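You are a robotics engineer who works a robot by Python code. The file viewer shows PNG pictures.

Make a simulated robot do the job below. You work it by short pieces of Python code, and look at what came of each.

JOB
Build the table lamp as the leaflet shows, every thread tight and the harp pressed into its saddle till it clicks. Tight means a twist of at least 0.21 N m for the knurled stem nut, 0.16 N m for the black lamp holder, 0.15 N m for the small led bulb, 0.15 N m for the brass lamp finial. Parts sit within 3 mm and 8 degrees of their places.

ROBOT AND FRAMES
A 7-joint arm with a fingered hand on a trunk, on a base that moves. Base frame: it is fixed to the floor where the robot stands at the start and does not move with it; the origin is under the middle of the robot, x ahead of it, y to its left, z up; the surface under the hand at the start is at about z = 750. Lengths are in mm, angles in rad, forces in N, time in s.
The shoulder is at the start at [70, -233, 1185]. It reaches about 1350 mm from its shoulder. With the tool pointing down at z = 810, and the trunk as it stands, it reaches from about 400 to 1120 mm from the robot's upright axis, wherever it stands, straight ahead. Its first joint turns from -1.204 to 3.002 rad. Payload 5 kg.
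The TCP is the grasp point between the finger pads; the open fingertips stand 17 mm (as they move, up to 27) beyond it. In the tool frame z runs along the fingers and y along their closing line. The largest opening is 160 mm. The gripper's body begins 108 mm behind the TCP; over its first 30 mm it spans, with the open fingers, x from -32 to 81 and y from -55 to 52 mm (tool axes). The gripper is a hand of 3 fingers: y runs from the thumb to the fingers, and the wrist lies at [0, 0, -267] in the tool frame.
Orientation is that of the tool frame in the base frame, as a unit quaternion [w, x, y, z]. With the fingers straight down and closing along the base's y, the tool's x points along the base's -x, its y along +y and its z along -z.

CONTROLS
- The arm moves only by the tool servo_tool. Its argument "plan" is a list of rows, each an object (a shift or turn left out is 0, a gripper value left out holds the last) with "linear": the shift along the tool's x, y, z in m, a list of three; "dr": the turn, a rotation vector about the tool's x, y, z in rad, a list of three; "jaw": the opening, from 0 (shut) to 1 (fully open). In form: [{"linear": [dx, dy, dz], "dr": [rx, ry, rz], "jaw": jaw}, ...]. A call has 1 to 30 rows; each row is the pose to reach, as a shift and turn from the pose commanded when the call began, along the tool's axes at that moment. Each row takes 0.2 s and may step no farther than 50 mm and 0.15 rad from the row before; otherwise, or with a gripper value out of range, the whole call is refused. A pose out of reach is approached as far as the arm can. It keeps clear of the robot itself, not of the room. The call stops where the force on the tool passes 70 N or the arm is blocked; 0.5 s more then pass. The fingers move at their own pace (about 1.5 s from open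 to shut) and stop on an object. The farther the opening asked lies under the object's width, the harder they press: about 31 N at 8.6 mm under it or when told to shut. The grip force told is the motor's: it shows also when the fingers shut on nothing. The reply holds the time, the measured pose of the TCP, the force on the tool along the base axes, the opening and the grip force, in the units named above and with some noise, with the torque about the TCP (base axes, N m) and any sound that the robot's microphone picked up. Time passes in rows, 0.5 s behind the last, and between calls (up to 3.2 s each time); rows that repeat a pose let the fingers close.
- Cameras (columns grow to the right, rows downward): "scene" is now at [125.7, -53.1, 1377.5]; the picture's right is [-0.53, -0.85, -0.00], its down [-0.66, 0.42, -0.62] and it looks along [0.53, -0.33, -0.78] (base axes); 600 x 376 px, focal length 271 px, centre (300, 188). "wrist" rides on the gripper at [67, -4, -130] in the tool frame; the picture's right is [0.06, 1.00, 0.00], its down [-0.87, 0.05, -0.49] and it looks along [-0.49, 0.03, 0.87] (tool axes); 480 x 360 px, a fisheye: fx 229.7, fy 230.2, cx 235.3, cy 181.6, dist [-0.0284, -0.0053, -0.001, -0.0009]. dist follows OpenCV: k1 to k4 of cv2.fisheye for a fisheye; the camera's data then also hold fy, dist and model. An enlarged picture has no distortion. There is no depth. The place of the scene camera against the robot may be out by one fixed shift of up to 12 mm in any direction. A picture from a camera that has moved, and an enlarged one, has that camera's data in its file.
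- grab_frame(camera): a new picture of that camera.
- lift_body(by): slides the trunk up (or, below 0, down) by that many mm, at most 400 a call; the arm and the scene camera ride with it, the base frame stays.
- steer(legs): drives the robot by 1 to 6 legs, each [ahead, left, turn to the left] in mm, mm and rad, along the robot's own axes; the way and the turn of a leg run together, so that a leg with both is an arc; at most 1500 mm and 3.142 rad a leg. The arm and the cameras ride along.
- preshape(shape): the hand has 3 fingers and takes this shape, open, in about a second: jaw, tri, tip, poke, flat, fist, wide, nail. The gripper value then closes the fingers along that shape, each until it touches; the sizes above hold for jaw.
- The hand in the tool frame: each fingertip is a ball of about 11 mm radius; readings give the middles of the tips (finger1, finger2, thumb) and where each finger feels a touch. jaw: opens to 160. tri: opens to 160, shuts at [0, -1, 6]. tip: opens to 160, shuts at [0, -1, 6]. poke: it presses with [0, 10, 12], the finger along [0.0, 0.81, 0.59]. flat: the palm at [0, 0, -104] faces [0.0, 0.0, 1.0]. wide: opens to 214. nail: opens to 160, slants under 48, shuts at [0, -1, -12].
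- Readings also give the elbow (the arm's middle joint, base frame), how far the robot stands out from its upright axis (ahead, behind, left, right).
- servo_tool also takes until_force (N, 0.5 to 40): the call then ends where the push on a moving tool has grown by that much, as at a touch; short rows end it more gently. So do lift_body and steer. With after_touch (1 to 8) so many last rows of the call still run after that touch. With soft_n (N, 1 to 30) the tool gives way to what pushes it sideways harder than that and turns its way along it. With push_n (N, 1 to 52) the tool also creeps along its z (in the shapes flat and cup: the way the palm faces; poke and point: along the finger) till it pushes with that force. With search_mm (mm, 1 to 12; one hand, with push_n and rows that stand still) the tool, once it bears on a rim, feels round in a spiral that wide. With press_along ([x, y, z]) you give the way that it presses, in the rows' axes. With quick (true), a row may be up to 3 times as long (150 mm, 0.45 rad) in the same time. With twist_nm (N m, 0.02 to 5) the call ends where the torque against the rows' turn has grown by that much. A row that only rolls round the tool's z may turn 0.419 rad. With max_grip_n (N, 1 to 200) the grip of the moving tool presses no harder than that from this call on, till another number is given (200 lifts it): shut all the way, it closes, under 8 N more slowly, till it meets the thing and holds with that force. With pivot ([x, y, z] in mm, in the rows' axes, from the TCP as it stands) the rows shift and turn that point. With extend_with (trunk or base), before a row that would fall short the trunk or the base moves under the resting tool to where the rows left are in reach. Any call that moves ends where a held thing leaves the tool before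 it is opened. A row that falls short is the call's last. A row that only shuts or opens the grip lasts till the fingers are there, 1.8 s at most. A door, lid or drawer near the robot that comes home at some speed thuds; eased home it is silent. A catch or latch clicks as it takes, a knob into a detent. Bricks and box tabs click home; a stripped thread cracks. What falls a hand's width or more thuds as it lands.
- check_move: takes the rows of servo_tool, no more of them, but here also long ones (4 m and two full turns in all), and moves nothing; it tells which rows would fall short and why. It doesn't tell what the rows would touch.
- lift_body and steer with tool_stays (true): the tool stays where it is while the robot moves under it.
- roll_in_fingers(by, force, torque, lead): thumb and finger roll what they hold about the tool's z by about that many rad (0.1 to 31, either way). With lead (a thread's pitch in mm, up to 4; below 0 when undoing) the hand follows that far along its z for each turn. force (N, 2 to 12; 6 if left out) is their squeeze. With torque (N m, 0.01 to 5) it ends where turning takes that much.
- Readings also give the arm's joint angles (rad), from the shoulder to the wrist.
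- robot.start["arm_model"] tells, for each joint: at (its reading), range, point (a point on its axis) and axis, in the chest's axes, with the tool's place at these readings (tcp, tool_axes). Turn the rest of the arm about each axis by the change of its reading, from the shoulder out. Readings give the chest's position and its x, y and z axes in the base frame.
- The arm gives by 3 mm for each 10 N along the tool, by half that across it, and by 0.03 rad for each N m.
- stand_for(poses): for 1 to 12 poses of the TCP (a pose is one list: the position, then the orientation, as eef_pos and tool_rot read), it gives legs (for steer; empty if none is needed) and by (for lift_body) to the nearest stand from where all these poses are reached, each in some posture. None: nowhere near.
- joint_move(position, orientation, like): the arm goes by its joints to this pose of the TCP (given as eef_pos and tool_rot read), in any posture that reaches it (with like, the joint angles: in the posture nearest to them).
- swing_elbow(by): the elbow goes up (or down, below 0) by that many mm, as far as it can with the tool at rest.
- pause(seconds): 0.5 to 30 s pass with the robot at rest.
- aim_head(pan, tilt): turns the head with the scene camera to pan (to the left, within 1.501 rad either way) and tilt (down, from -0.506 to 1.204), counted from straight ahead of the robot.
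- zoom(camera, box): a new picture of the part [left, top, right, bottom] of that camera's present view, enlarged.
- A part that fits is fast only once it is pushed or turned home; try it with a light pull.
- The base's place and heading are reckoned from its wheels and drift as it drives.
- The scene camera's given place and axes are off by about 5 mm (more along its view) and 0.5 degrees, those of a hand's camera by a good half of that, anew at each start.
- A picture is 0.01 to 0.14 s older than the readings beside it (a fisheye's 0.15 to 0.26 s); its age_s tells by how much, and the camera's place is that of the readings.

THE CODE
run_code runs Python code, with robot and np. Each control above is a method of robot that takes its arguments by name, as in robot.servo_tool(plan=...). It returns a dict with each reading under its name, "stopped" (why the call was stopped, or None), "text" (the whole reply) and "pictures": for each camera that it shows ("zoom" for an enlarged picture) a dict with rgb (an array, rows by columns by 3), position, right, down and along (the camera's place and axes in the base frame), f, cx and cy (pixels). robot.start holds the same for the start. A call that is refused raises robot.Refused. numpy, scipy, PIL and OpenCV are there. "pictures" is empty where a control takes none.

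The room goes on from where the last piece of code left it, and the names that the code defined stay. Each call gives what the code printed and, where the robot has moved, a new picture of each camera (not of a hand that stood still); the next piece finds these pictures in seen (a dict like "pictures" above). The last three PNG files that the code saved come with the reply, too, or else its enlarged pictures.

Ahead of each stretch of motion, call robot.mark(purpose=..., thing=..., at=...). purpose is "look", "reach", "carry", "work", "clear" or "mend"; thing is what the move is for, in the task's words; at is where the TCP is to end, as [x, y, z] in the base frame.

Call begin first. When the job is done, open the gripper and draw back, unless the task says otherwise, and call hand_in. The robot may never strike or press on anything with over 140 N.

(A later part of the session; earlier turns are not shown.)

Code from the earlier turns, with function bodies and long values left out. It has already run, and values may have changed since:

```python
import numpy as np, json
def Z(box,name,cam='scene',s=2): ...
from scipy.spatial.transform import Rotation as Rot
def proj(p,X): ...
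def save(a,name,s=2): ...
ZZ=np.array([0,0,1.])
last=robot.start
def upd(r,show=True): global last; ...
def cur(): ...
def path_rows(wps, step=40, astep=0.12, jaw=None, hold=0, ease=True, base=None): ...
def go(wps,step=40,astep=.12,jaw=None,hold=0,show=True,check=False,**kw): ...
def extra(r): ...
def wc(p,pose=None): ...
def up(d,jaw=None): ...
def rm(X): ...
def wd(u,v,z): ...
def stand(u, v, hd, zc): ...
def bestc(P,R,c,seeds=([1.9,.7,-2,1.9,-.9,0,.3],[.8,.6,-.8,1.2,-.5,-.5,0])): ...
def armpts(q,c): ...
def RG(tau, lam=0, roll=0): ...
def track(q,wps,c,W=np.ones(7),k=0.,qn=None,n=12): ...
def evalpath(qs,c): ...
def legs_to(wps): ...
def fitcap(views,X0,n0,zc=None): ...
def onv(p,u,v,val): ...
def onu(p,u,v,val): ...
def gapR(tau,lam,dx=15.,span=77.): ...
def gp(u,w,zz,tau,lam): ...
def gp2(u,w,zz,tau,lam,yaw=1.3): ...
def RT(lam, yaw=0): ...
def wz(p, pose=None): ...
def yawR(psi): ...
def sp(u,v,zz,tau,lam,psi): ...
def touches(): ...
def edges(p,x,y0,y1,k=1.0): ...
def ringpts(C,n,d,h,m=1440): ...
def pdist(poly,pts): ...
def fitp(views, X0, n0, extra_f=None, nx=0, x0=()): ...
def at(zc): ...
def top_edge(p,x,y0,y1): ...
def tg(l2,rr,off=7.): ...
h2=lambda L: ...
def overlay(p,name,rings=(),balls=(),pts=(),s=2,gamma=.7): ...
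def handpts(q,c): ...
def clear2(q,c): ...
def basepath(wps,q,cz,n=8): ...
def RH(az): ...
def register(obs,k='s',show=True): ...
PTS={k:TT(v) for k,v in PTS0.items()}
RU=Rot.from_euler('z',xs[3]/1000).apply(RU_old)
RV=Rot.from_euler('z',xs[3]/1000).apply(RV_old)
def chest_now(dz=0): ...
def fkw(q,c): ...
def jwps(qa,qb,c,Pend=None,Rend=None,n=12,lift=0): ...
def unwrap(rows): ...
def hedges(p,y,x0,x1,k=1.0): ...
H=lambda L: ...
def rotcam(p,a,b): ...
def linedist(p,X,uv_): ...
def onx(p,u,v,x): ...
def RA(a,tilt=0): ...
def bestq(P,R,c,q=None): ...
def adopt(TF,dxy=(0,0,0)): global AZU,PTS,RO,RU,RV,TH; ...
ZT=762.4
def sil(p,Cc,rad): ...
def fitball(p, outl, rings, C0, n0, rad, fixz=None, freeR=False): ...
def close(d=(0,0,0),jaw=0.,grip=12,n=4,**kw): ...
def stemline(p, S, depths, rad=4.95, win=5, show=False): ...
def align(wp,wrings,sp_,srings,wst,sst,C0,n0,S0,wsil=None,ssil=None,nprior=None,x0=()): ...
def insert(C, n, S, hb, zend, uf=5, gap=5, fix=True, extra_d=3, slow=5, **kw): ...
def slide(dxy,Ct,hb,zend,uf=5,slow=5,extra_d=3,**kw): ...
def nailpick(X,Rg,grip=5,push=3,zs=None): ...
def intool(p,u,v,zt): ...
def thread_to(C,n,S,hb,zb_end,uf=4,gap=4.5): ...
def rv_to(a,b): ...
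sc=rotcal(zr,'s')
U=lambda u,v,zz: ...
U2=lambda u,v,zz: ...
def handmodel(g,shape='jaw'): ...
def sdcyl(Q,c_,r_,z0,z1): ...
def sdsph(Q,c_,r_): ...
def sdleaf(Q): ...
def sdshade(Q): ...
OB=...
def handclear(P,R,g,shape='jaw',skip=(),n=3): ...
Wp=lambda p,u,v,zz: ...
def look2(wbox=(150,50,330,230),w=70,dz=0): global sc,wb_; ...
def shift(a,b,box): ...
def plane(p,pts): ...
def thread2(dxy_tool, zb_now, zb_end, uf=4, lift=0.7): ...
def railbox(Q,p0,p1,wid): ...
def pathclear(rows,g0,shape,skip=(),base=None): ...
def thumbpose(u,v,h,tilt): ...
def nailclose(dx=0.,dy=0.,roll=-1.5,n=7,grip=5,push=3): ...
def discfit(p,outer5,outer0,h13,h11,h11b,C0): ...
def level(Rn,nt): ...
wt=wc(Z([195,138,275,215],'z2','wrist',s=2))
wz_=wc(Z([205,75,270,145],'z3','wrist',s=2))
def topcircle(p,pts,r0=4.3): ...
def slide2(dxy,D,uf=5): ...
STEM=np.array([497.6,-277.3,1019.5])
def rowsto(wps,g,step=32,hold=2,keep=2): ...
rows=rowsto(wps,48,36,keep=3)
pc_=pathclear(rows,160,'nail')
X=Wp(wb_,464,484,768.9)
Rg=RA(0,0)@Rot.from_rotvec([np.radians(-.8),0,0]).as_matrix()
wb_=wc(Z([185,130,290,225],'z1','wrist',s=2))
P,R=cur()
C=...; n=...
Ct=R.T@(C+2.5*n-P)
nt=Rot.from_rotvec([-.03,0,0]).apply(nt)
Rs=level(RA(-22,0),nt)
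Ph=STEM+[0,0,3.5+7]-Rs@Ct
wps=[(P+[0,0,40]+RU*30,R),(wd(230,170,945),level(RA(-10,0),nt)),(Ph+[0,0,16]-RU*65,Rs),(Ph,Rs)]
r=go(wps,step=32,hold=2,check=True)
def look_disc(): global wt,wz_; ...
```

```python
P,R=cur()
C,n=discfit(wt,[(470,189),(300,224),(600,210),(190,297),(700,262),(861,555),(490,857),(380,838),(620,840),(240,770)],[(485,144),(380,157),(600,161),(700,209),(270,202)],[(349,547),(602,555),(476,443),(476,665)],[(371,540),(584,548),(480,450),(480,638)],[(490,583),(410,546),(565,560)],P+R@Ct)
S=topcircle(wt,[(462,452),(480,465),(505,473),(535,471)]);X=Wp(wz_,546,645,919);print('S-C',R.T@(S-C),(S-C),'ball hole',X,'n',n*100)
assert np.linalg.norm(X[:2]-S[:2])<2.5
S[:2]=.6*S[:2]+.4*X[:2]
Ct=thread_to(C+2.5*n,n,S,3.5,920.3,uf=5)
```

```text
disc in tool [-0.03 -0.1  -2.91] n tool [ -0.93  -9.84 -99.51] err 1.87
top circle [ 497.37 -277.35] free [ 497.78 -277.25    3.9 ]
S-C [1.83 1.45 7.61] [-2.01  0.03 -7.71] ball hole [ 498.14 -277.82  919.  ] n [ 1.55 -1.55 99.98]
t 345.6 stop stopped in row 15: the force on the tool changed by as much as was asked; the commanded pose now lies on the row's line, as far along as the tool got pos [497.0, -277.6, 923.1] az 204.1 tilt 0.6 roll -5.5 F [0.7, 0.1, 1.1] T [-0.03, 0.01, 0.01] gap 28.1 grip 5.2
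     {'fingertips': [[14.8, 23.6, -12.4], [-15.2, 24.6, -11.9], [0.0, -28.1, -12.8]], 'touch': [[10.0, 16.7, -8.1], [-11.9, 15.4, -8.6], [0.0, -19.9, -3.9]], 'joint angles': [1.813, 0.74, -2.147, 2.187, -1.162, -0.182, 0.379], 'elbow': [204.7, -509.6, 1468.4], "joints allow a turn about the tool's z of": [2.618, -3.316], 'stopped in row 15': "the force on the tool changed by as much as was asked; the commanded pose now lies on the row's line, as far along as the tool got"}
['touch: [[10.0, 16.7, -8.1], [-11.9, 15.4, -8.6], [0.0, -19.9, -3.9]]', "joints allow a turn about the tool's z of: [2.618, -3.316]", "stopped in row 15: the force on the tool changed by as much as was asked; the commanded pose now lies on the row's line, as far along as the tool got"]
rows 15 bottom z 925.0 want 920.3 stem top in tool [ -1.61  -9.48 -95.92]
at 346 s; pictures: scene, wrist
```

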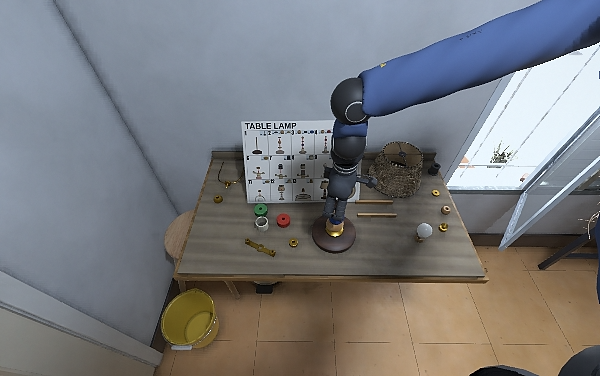

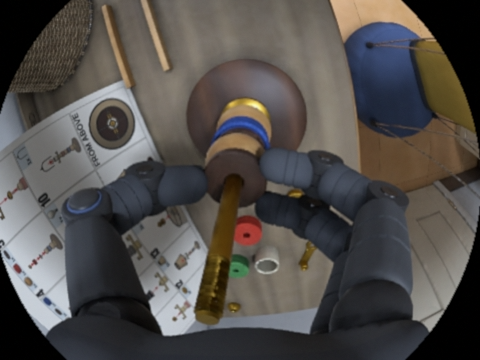

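```python
STK=931
P,R=cur();Rg=RA(-22,0)
Pg=np.r_[PTS['red'][:2],ZT+21.7]-Rg@np.array([0,.8,0])
wps=[(P-R[:,0]*55+[0,0,22],R),(wd(345,228,915),Rg),(Pg+[0,0,55],Rg),(Pg,Rg)]
rows=rowsto(wps,58,30,keep=3);pc_=pathclear(rows,160,'jaw',skip=('red',));print(pc_,robot.check_move(plan=rows)['text'][:30])
assert min(pc_[1:])[0]>4
robot.mark(purpose='clear',thing='dark disc',at=[float(v) for v in wps[0][0]])
r=upd(robot.preshape(shape='jaw'))
robot.mark(purpose='reach',thing='red cylinder',at=[float(v) for v in Pg])
r=upd(robot.servo_tool(plan=rowsto(wps,58,30,keep=3)));extra(r)
wb_=wc(Z([180,120,295,225],'z1','wrist',s=2))
sS=Z([300,175,380,245],'sS',s=2)
```

```text
[(7.2, 'lamp'), (26.2, 'lamp'), (32.4, 'lamp'), (32.5, 'lamp'), (42.0, 'lamp'), (57.0, 'lamp'), (64.8, 'leaflet'), (56.9, 'leaflet'), (38.1, 'sleeve'), (17.5, 'sleeve'), (13.1, 'sleeve'), (12.8, 'sleeve'), (12.8, 'sleeve'), (12.8, 'sleeve')] every row is in reach
fingerti
t 346.5 stop None pos [497.2, -277.6, 922.6] az 204.1 tilt 0.6 roll -5.5 F [-0.1, 0.4, -0.1] T [0.02, -0.03, 0.0] gap 156.5 grip 0.0
     {'fingertips': [[14.7, 89.1, 7.1], [-15.5, 88.9, 7.1], [-0.3, -86.9, 6.1]], 'joint angles': [1.813, 0.738, -2.147, 2.185, -1.161, -0.182, 0.379], 'elbow': [204.5, -512.5, 1467.0]}
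t 349.7 stop None pos [655.6, -187.9, 784.0] az 204.5 tilt 0.1 roll -0.2 F [0.1, 0.4, -0.8] T [-0.01, -0.04, 0.01] gap 57.4 grip 0.0
     {'mean force': [-0.07, 0.12, -0.03], 'fingertips': [[15.0, 39.2, 5.7], [-14.5, 38.9, 5.6], [-0.8, -40.3, 5.0]], 'joint angles': [1.562, 0.398, -2.108, 1.754, -1.038, -0.11, 0.323], 'elbow': [380.4, -426.3, 1367.5], "joints allow a turn about the tool's z of": [2.793, -3.491]}
['mean force: [-0.07, 0.12, -0.03]', "joints allow a turn about the tool's z of: [2.793, -3.491]"]
at 350 s; pictures: scene, wrist, z1.png, sS.png
```

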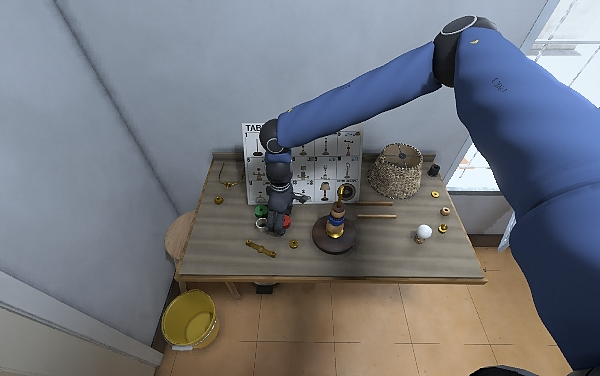

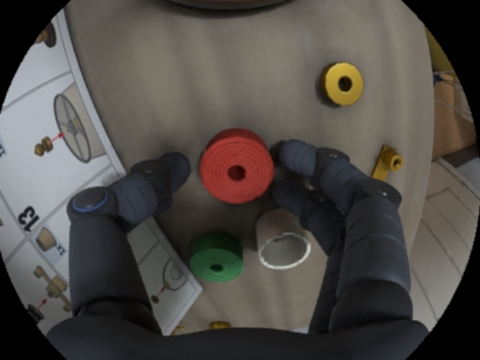

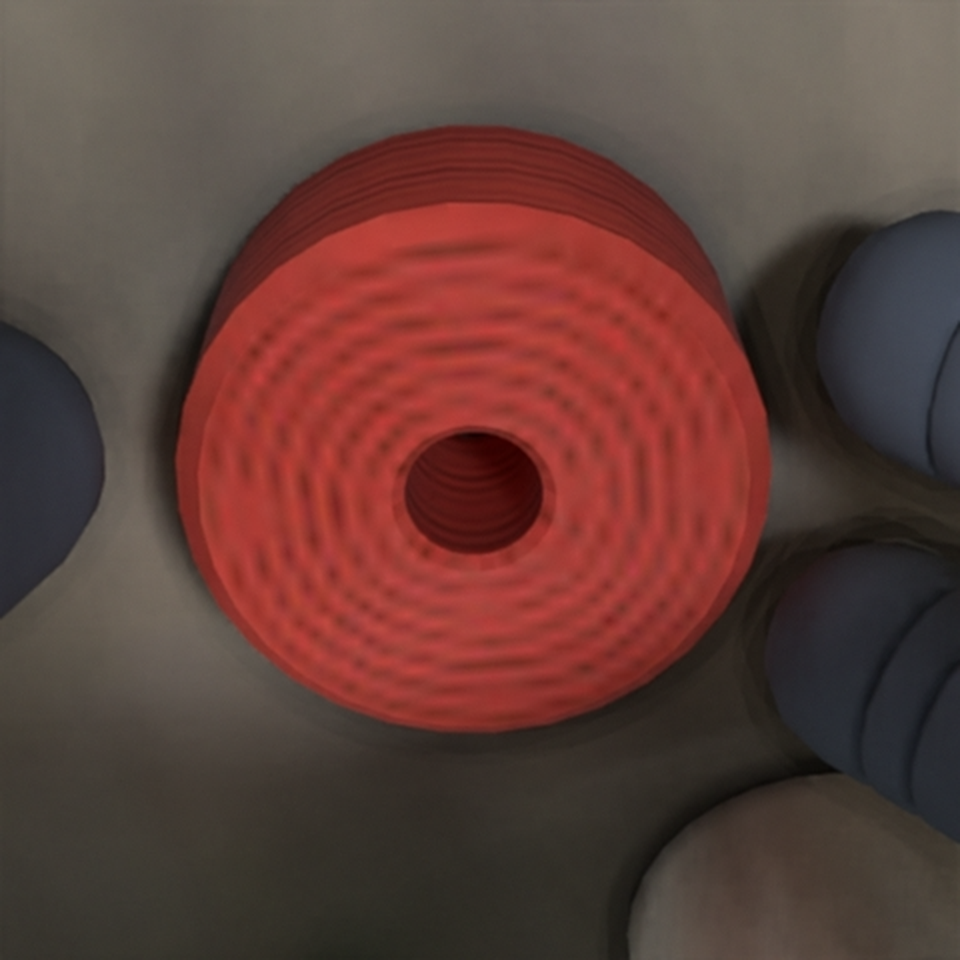

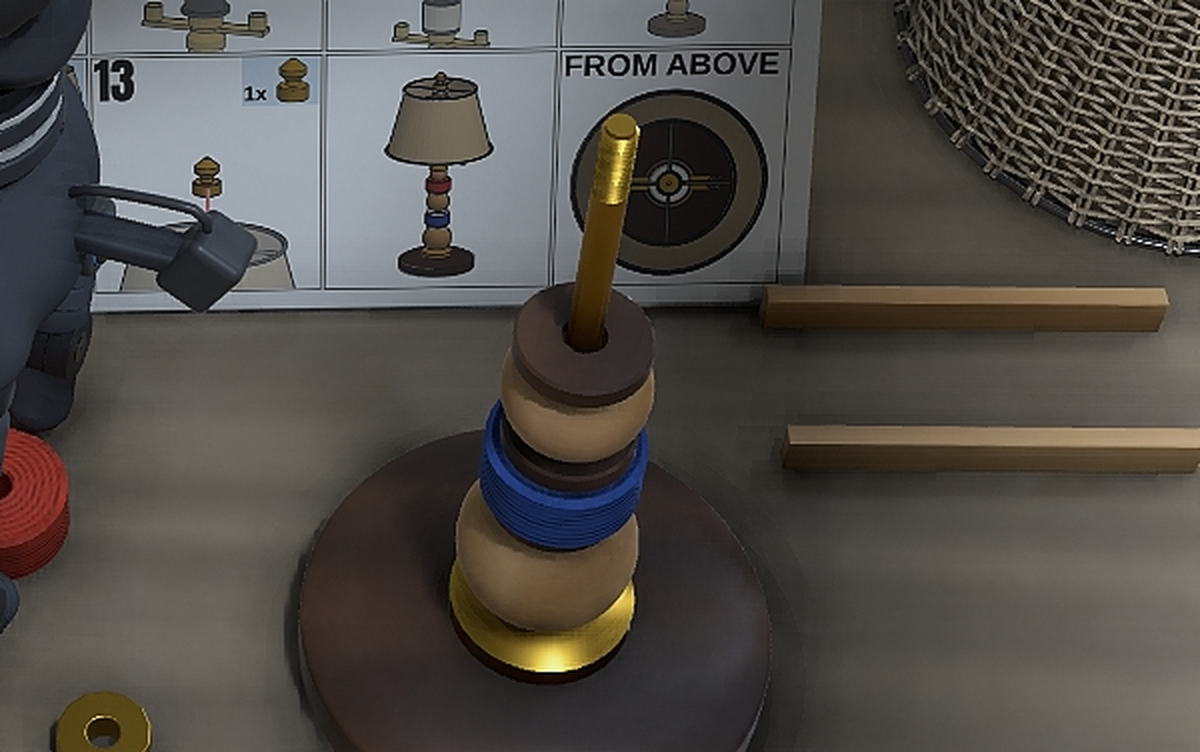

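```python
P,R=cur();X=Wp(wb_,474,498,784.4);ct=R.T@(X-P);print(ct)
d=np.array([ct[0],ct[1]-1.2,0]);assert np.abs(d).max()<4
r=close(d,28/160,12,n=4)
assert all(t is not None for t in last['touch']) and last['gripper_force']>6
P,R=cur();Ct=np.array([-.5,1.6,21.7]);Rs=RA(-35,0)
Ph=STEM+[0,0,7]-Rs@Ct
robot.mark(purpose='carry',thing='red cylinder',at=[float(v) for v in np.r_[Ph[:2],952]])
wps=[(P+[0,0,70],R),(wd(365,215,990),RA(-29,0)),(Ph+[0,0,14]-RU*42,Rs),(Ph,Rs)]
print(min(pathclear(path_rows(wps,32,.12),40,'jaw',skip=('red',))))
r=go(wps,step=36,hold=2,check=True);extra(r)
look2((165,60,310,215),70,5)
```

```text
[ 1.54  0.73 -0.4 ]
t 350.8 stop None pos [653.4, -188.6, 785.2] az 204.5 tilt 0.1 roll -0.2 F [-0.5, -0.4, 0.3] T [0.01, -0.01, 0.0] gap 40.7 grip 11.6
     {'mean force': [0.19, -0.16, 0.13], 'fingertips': [[15.6, 30.7, 6.7], [-14.9, 29.7, 6.3], [-0.5, -30.7, 4.0]], 'touch': [[11.6, 23.0, 5.2], [-11.8, 23.0, 6.4], [0.3, -21.0, 4.1]], 'joint angles': [1.562, 0.401, -2.108, 1.756, -1.038, -0.112, 0.323], 'elbow': [377.2, -427.4, 1371.8], "joints allow a turn about the tool's z of": [2.793, -3.491]}
(18.1, 'sleeve')
t 354.6 stop None pos [498.4, -279.0, 1048.5] az 191.1 tilt 0.0 roll 0.1 F [1.4, 0.0, -0.4] T [0.03, -0.01, 0.01] gap 40.2 grip 12.1
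     {'mean force': [-0.27, -0.2, -0.3], 'fingertips': [[15.6, 30.7, 6.7], [-14.9, 29.7, 6.3], [-0.5, -30.7, 4.0]], 'touch': [[11.3, 22.8, 5.6], [-12.6, 23.3, 5.3], [0.0, -21.1, 3.9]], 'joint angles': [1.984, 0.785, -2.066, 2.192, -1.248, 0.122, 0.581], 'elbow': [161.7, -506.9, 1541.7], "joints allow a turn about the tool's z of": [2.443, -3.491]}
['mean force: [-0.27, -0.2, -0.3]', 'touch: [[11.3, 22.8, 5.6], [-12.6, 23.3, 5.3], [0.0, -21.1, 3.9]]', "joints allow a turn about the tool's z of: [2.443, -3.491]"]
at 355 s; pictures: scene, wrist, z1.png, sA.png
```

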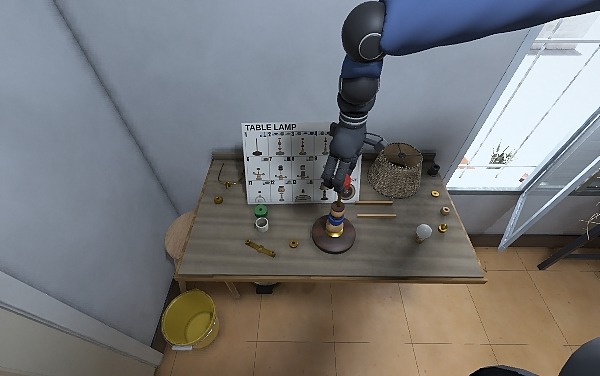

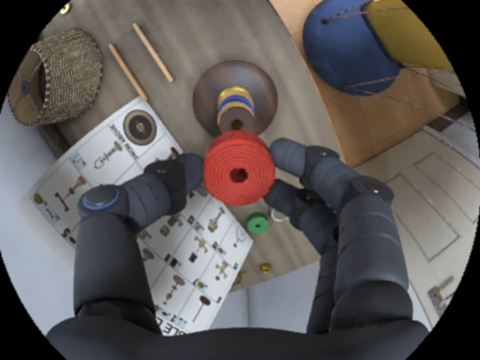

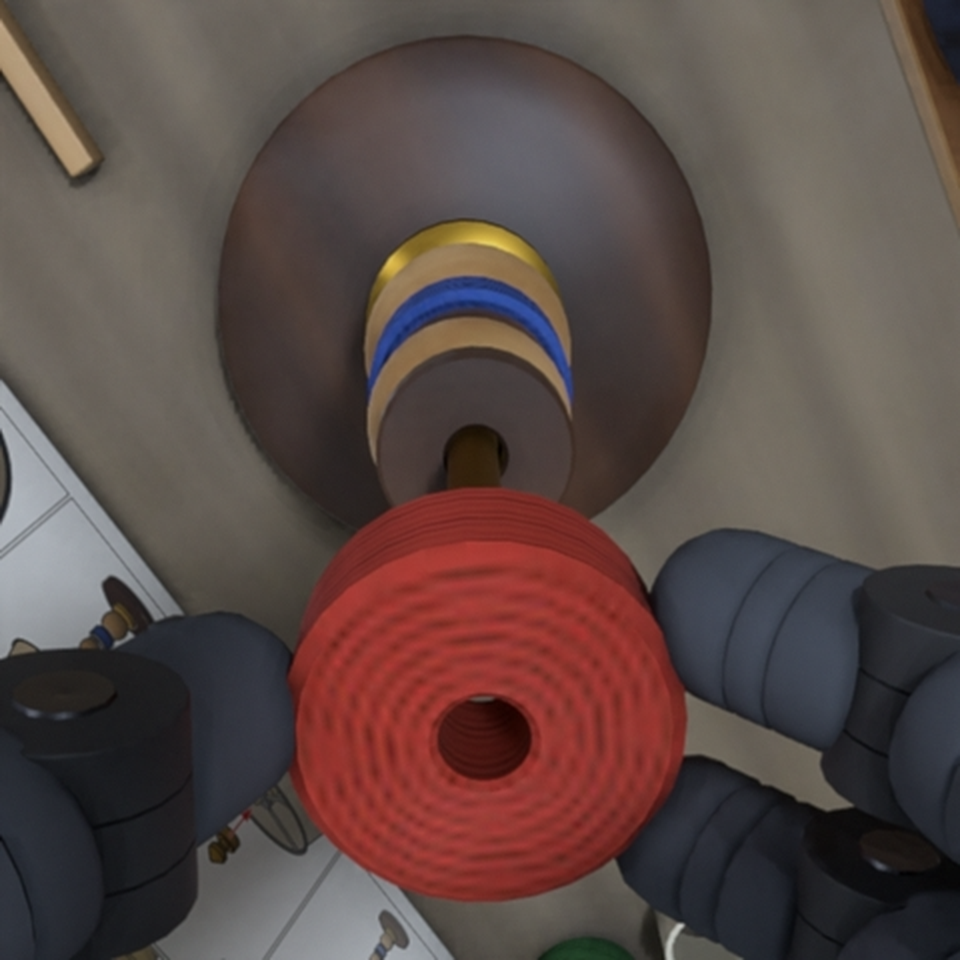

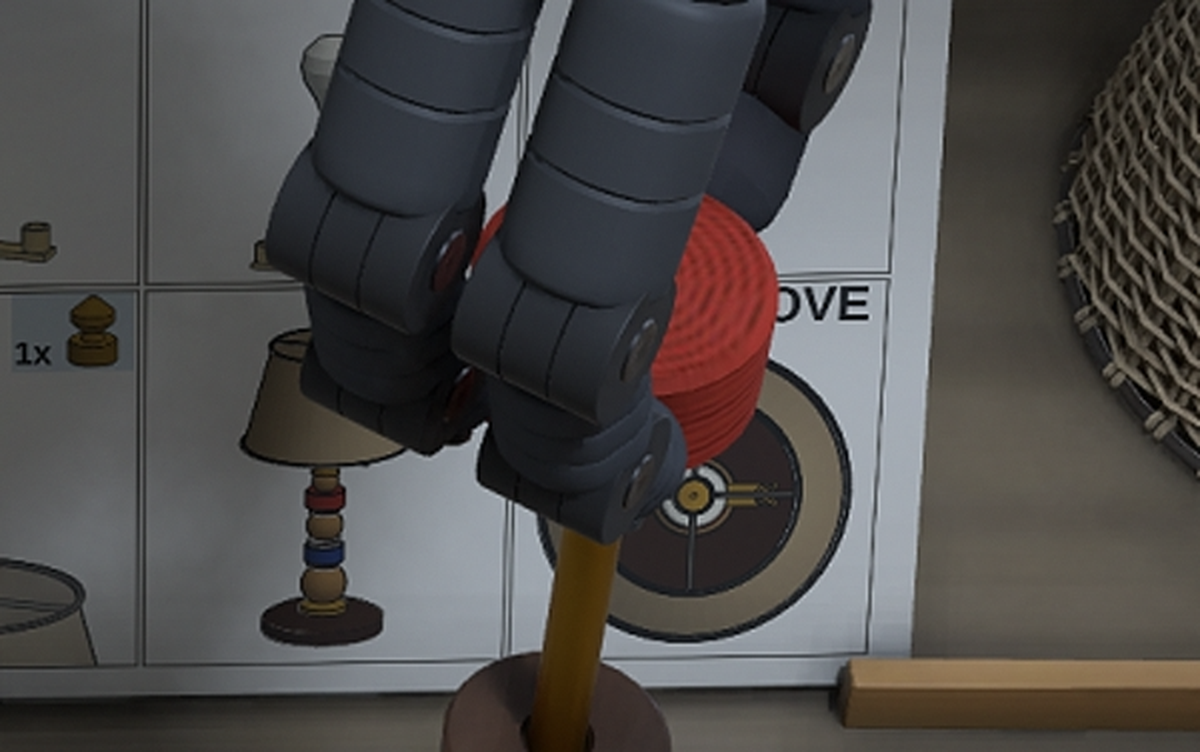

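```python
P,R=cur()
wst=H([(473.5,470),(473.7,484)]);sst=stemline(sc,STEM,(38,48,58,66),show=True)
wo=H([(487,541),(400,560),(570,558),(330,618),(640,612),(686,722),(492,901),(400,882),(590,877),(320,822)]);wbm=H([(485,488),(400,506),(570,506),(340,552),(620,555)])
wh=H([(438,738),(531,738),(485,696),(485,780)]);wh13=H([(430,740),(540,740),(485,791)])
so=H([(707,193),(750,222),(778,285),(765,338),(720,378),(657,393),(470,268),(500,208)]);sb=H([(757,405),(730,443),(688,467)])
C,n,S=align(wb_,[(48,20,wo),(48,lambda x:x[0],wbm),(11.2,21,wh),(13.2,22,wh13)],sc,[(48,20,so),(48,lambda x:x[0],sb)],wst,sst,P+R@Ct,ZZ,STEM,x0=(0,))
X=Wp(wb_,476,455,930);print('in tool',R.T@(C-P),'n',n*100,'S',S,'S-C',R.T@(S-C),'disc hole',X)
assert np.linalg.norm(X[:2]-S[:2])<2.5 and n[2]>.995
S[:2]=.7*S[:2]+.3*X[:2]
Ct=thread_to(C,n,S,0,927,uf=5)
```

```text
depth 38 off 2.6 width 9.1 score 0.018
  depth 48 off 2.8 width 9.1 score 0.021
  depth 58 off 2.8 width 9.1 score 0.037
  depth 66 off 2.78 width 9.25 score 0.034
res [-1.1 -0.5 -0.4  2.5  1.8 -0.4 -0.7  1.  -2.2  0.9 -0.4 -0.7 -1.7 -0.5  2.1 -0.3  0.6 -0.5  0.  -0.1  0.6  0.1  0.7 -0.7  0.2 -0.2 -0.7  0.3 -0.7
  0.6 -0.5  0.3  1.   0.1 -0.1  0.3 -0.2 -0.1 -0.  -0.  -0.1] scene rot [-0.9 -3.3] [-0.78]
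in tool [-0.65  2.02 22.18] n [-0.91  0.63 99.99] S [ 497.31 -277.35 1019.5 ] S-C [ 1.4  -0.25  6.82] disc hole [ 496.46 -276.94  930.  ]
t 360.1 stop stopped in row 14: the force on the tool changed by as much as was asked; the commanded pose now lies on the row's line, as far along as the tool got pos [497.7, -279.7, 954.0] az 191.0 tilt -0.3 roll 0.7 F [0.8, 0.4, 1.8] T [-0.01, 0.01, -0.01] gap 39.9 grip 12.0
     {'fingertips': [[15.4, 29.9, 5.5], [-14.9, 29.7, 6.3], [-0.5, -30.7, 4.0]], 'touch': [[12.6, 22.8, 6.1], [-11.8, 22.8, 6.3], [-0.2, -20.6, 4.3]], 'joint angles': [1.843, 0.766, -2.124, 2.14, -1.162, -0.016, 0.543], 'elbow': [188.9, -515.0, 1489.2], "joints allow a turn about the tool's z of": [2.443, -3.491], 'stopped in row 14': "the force on the tool changed by as much as was asked; the commanded pose now lies on the row's line, as far along as the tool got"}
['touch: [[12.6, 22.8, 6.1], [-11.8, 22.8, 6.3], [-0.2, -20.6, 4.3]]', "joints allow a turn about the tool's z of: [2.443, -3.491]", "stopped in row 14: the force on the tool changed by as much as was asked; the commanded pose now lies on the row's line, as far along as the tool got"]
rows 14 bottom z 931.8 want 927 stem top in tool [  0.47   3.37 -65.46]
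at 360 s; pictures: scene, wrist
```

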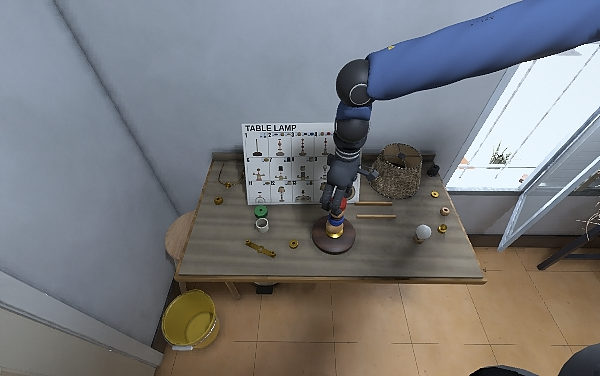

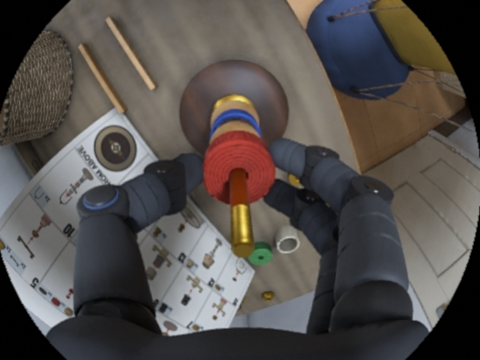

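```python
OB.pop('red');STK=954
for a in range(-100,41,10):
    Rg=RA(a,0);Pg=np.r_[PTS['ballS'][:2],763.5]
    print(a,min(handclear(Pg+[0,0,dz],Rg,42,'nail',skip=('ballS',),n=2) for dz in (0,15,30,45)))
```

```text
-100 [(40.7, 'finial'), (48.7, 'washer')]
-90 [(34.1, 'finial'), (54.7, 'washer')]
-80 [(25.5, 'finial'), (60.9, 'washer')]
-70 [(15.7, 'finial'), (59.2, 'washer')]
-60 [(7.0, 'finial'), (52.5, 'washer')]
-50 [(0.5, 'finial'), (44.0, 'washer')]
-40 [(-1.4, 'finial'), (34.5, 'washer')]
-30 [(1.8, 'finial'), (25.5, 'washer')]
-20 [(-0.2, 'finial'), (17.7, 'washer')]
-10 [(-1.2, 'finial'), (12.0, 'washer')]
0 [(2.9, 'finial'), (9.4, 'washer')]
10 [(10.4, 'washer'), (10.5, 'finial')]
20 [(14.8, 'washer'), (19.8, 'finial')]
30 [(21.8, 'washer'), (29.5, 'finial')]
40 [(30.4, 'washer'), (37.2, 'finial')]
at 360 s; pictures: none, as the robot has not moved
```

```python
P,R=cur();Rg=RA(-72,0)
Pg=np.r_[PTS['ballS'][:2],765]
wps=[(P+R[:,0]*52+[0,0,14],R),(wd(700,200,955),RA(-52,0)),(Pg+[0,0,85]-RU*25-RV*10,Rg),(Pg+[0,0,30],Rg),(Pg,Rg)]
rows=rowsto(wps,43,36,keep=2);pc_=pathclear(rows,160,'nail',skip=('ballS',));print(pc_,robot.check_move(plan=rows)['text'][:30])
assert min(pc_[1:])[0]>6
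robot.mark(purpose='clear',thing='red cylinder',at=[float(v) for v in wps[0][0]])
r=upd(robot.preshape(shape='nail'))
robot.mark(purpose='reach',thing='small ball',at=[float(v) for v in Pg])
r=upd(robot.servo_tool(plan=rowsto(wps,43,36,keep=2)));extra(r)
wb_=wc(Z([185,130,290,225],'z1','wrist',s=2))
```

```text
[(36.2, 'lamp'), (54.8, 'lamp'), (47.6, 'lamp'), (46.0, 'lamp'), (61.0, 'lamp'), (85.7, 'lamp'), (116.4, 'lamp'), (123.8, 'bulb'), (106.0, 'bulb'), (89.9, 'bulb'), (79.0, 'bulb'), (73.9, 'bulb'), (70.3, 'bulb'), (47.0, 'finial'), (29.0, 'finial'), (18.4, 'finial'), (17.6, 'finial'), (17.6, 'finial'), (17.6, 'finial')] every row is in reach
fingerti
t 361.1 stop None pos [497.7, -279.6, 953.7] az 191.0 tilt -0.2 roll 0.7 F [-0.3, -0.1, -0.6] T [-0.03, 0.03, -0.03] gap 158.8 grip 0.1
     {'fingertips': [[15.0, 87.8, 7.3], [-14.5, 85.1, 8.4], [-1.1, -88.2, 7.6]], 'joint angles': [1.841, 0.766, -2.124, 2.14, -1.162, -0.017, 0.543], 'elbow': [188.9, -515.0, 1489.2]}
t 365.1 stop None pos [271.1, -639.9, 766.5] az 154.6 tilt -0.2 roll -0.3 F [0.0, 0.1, -0.2] T [0.0, 0.03, 0.03] gap 41.8 grip 0.0
     {'mean force': [-0.01, -0.26, -0.26], 'fingertips': [[14.7, 32.2, -12.1], [-15.4, 32.1, -11.7], [-0.3, -33.3, -12.8]], 'joint angles': [1.515, 1.243, -2.096, 1.609, -0.997, -0.049, 0.223], 'elbow': [-68.5, -529.7, 1365.1], "joints allow a turn about the tool's z of": [2.793, -3.316]}
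['mean force: [-0.01, -0.26, -0.26]', "joints allow a turn about the tool's z of: [2.793, -3.316]"]
at 365 s; pictures: scene, wrist, z1.png
```

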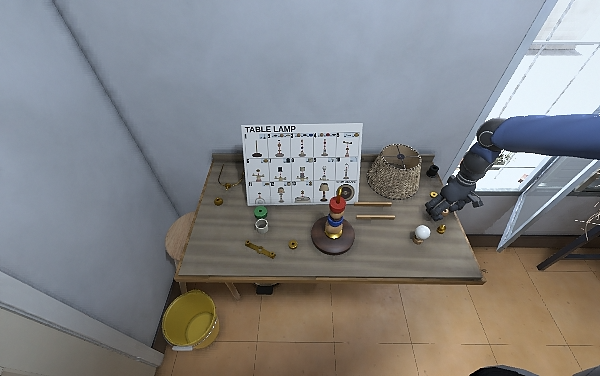

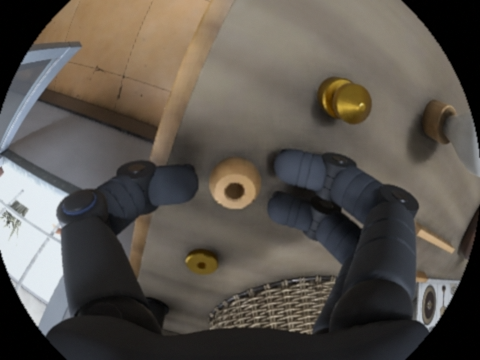

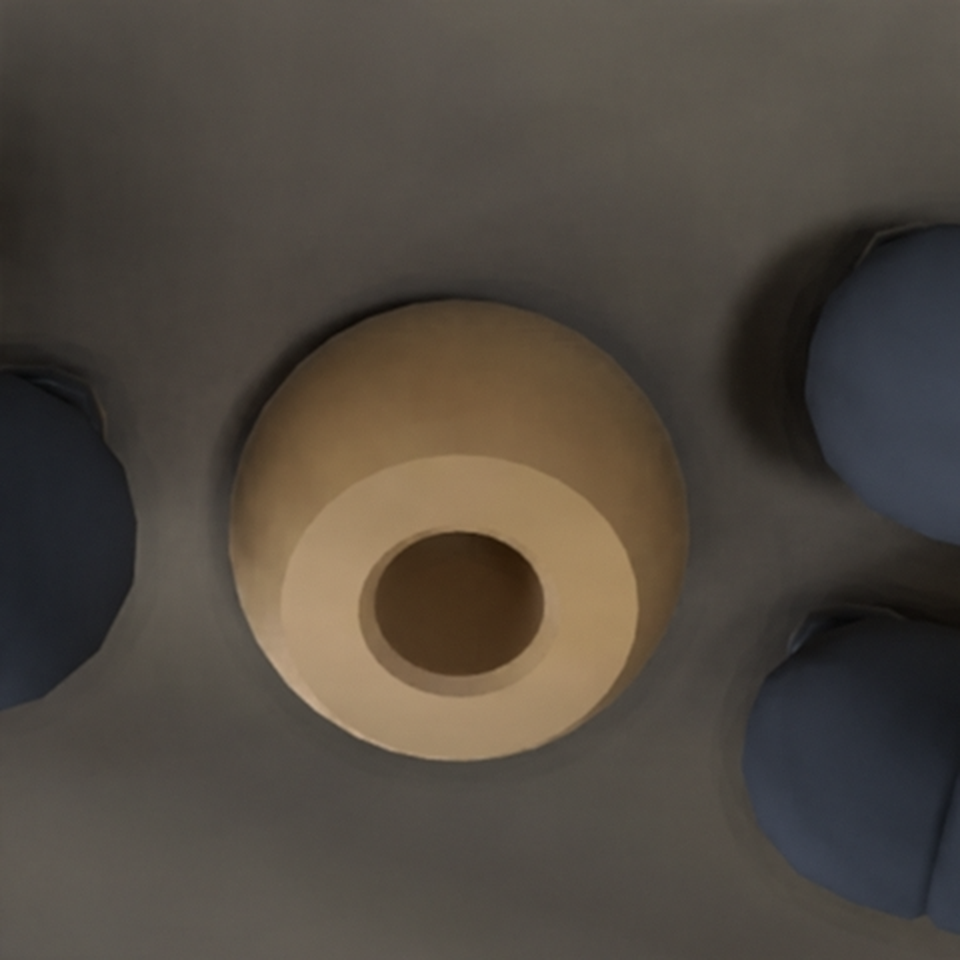

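```python
P,R=cur()
outl=H([(455,299),(340,330),(265,407),(229,530),(245,615),(290,688),(620,690),(670,620),(689,520),(655,410),(570,328)])
fl=H([(281,608),(638,610),(460,455),(460,761),(330,502),(590,502)]);h13=H([(359,610),(559,610),(460,525),(460,696)])
Cb=np.r_[PTS['ballS'][:2],ZT+11]
C,n,xx,e=fitp([(wb_,[(lambda x:x[1],lambda x:x[2],fl),(lambda x:x[3],lambda x:x[2],h13)])],Cb,ZZ,x0=(16,23,11,13.2),extra_f=lambda C_,n_,x:list(pdist(proj(wb_,sil(wb_,C_,x[0])),np.array(outl)))+[n_[0]*300,n_[1]*300,(x[3]-13.2)*30,(x[0]**2-x[1]**2/4-x[2]**2)*.1])
print(R.T@(C-P),xx,e,'bottom z',C[2]-xx[2]);BSd=xx;CBS=C
wfin=wc(Z([305,60,385,135],'zf','wrist',s=2));wbul=wc(Z([400,80,479,185],'zb','wrist',s=2));wwas=wc(Z([175,240,230,285],'zw','wrist',s=2))
```

```text
[-1.61 -0.19 -6.24] [16.15 23.55 11.26 13.2 ] 1.13 bottom z 761.4774914291764
at 365 s; pictures: zf.png, zb.png, zw.png
```

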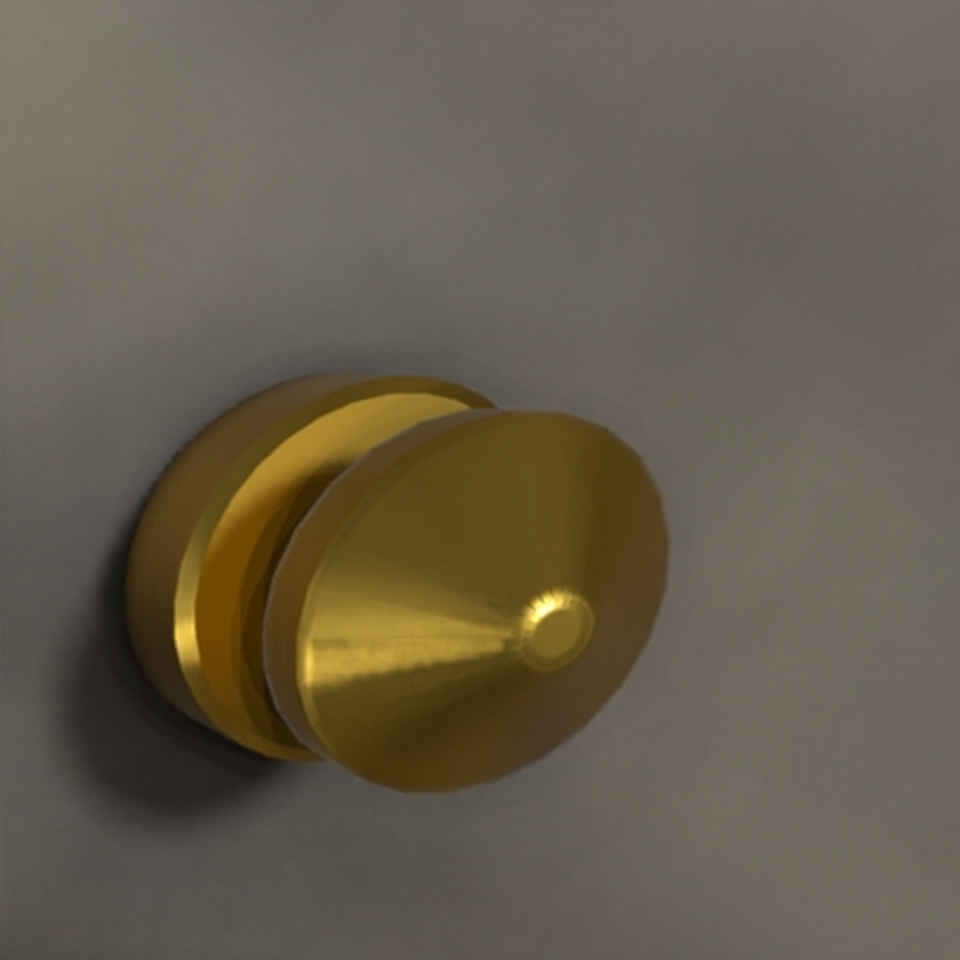

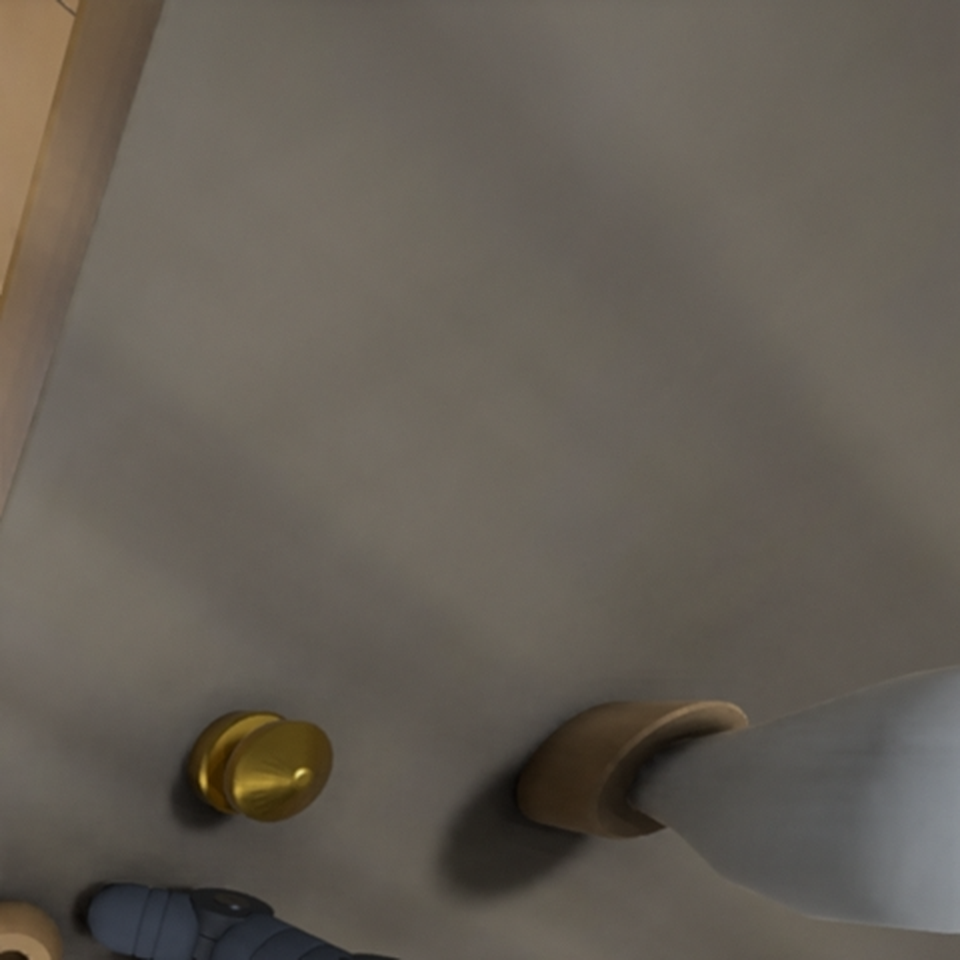

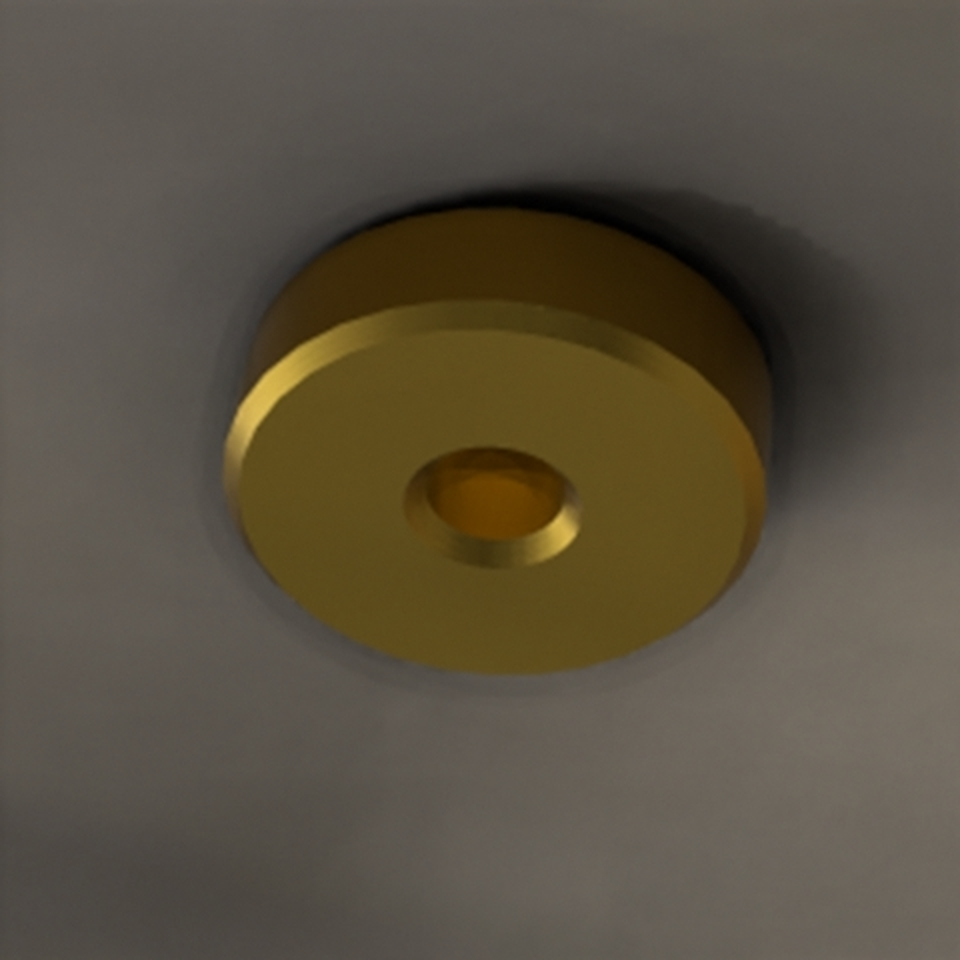

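```python
POSE_F=cur()
P,R=cur();d=np.array([-1.5,-1.9,4.6])
r=upd(robot.servo_tool(plan=[dict(linear=list(d*.7/1000),dr=[0,0,0]),dict(linear=list(d/1000),dr=[0,0,0])]+[dict(linear=list(d/1000),dr=[0,0,0],jaw=10/160)]*4,max_grip_n=8));extra(r)
assert all(t is not None for t in last['touch']) and last['gripper_force']>5
P,R=cur();Ct=np.array([-.3,2.2,-10.8]);Rs=RA(-45,0)
Ph=STEM+[0,0,11.3+7]-Rs@Ct
robot.mark(purpose='carry',thing='small ball',at=[float(v) for v in np.r_[Ph[:2],954]])
wps=[(P+[0,0,65]-RU*5,R),(wd(740,235,965),RA(-60,0)),(Ph+[0,0,14]+RU*60+RV*8,Rs),(Ph,Rs)]
print(min(pathclear(path_rows(wps,32,.12),24,'nail',skip=('ballS',))))
r=go(wps,step=36,hold=2,check=True);extra(r)
look2((175,85,300,220),60,0)
```

```text
t 367.6 stop None pos [271.2, -641.8, 761.4] az 154.6 tilt -0.2 roll -0.3 F [-0.3, -0.1, 0.6] T [0.02, -0.01, -0.01] gap 20.3 grip 6.2
     {'mean force': [0.03, 0.0, 0.16], 'fingertips': [[15.0, 19.5, -12.1], [-15.0, 18.4, -12.6], [-0.2, -24.9, -14.2]], 'touch': [[11.3, 13.7, -10.2], [-10.4, 10.8, -10.8], [1.3, -16.3, -12.6]], 'joint angles': [1.506, 1.236, -2.096, 1.599, -0.99, -0.045, 0.22], 'elbow': [-62.2, -531.7, 1368.4], "joints allow a turn about the tool's z of": [2.793, -3.316]}
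['mean force: [0.03, 0.0, 0.16]', 'touch: [[11.3, 13.7, -10.2], [-10.4, 10.8, -10.8], [1.3, -16.3, -12.6]]', "joints allow a turn about the tool's z of: [2.793, -3.316]"]
(14.7, 'lamp')
t 372.0 stop None pos [498.1, -276.8, 1028.7] az 181.3 tilt -0.0 roll -0.1 F [0.5, 0.6, -0.1] T [-0.01, 0.02, -0.01] gap 19.6 grip 8.4
     {'mean force': [0.05, -0.01, -0.29], 'fingertips': [[15.0, 19.5, -12.1], [-15.0, 18.4, -12.6], [-0.2, -24.9, -14.2]], 'touch': [[10.9, 12.3, -10.7], [-9.5, 11.2, -11.0], [1.0, -14.9, -12.6]], 'joint angles': [1.922, 0.784, -2.056, 2.183, -1.246, 0.065, 0.75], 'elbow': [172.4, -513.7, 1528.3], "joints allow a turn about the tool's z of": [2.269, -3.665]}
['mean force: [0.05, -0.01, -0.29]', 'touch: [[10.9, 12.3, -10.7], [-9.5, 11.2, -11.0], [1.0, -14.9, -12.6]]', "joints allow a turn about the tool's z of: [2.269, -3.665]"]
at 372 s; pictures: scene, wrist, z1.png, sA.png
```

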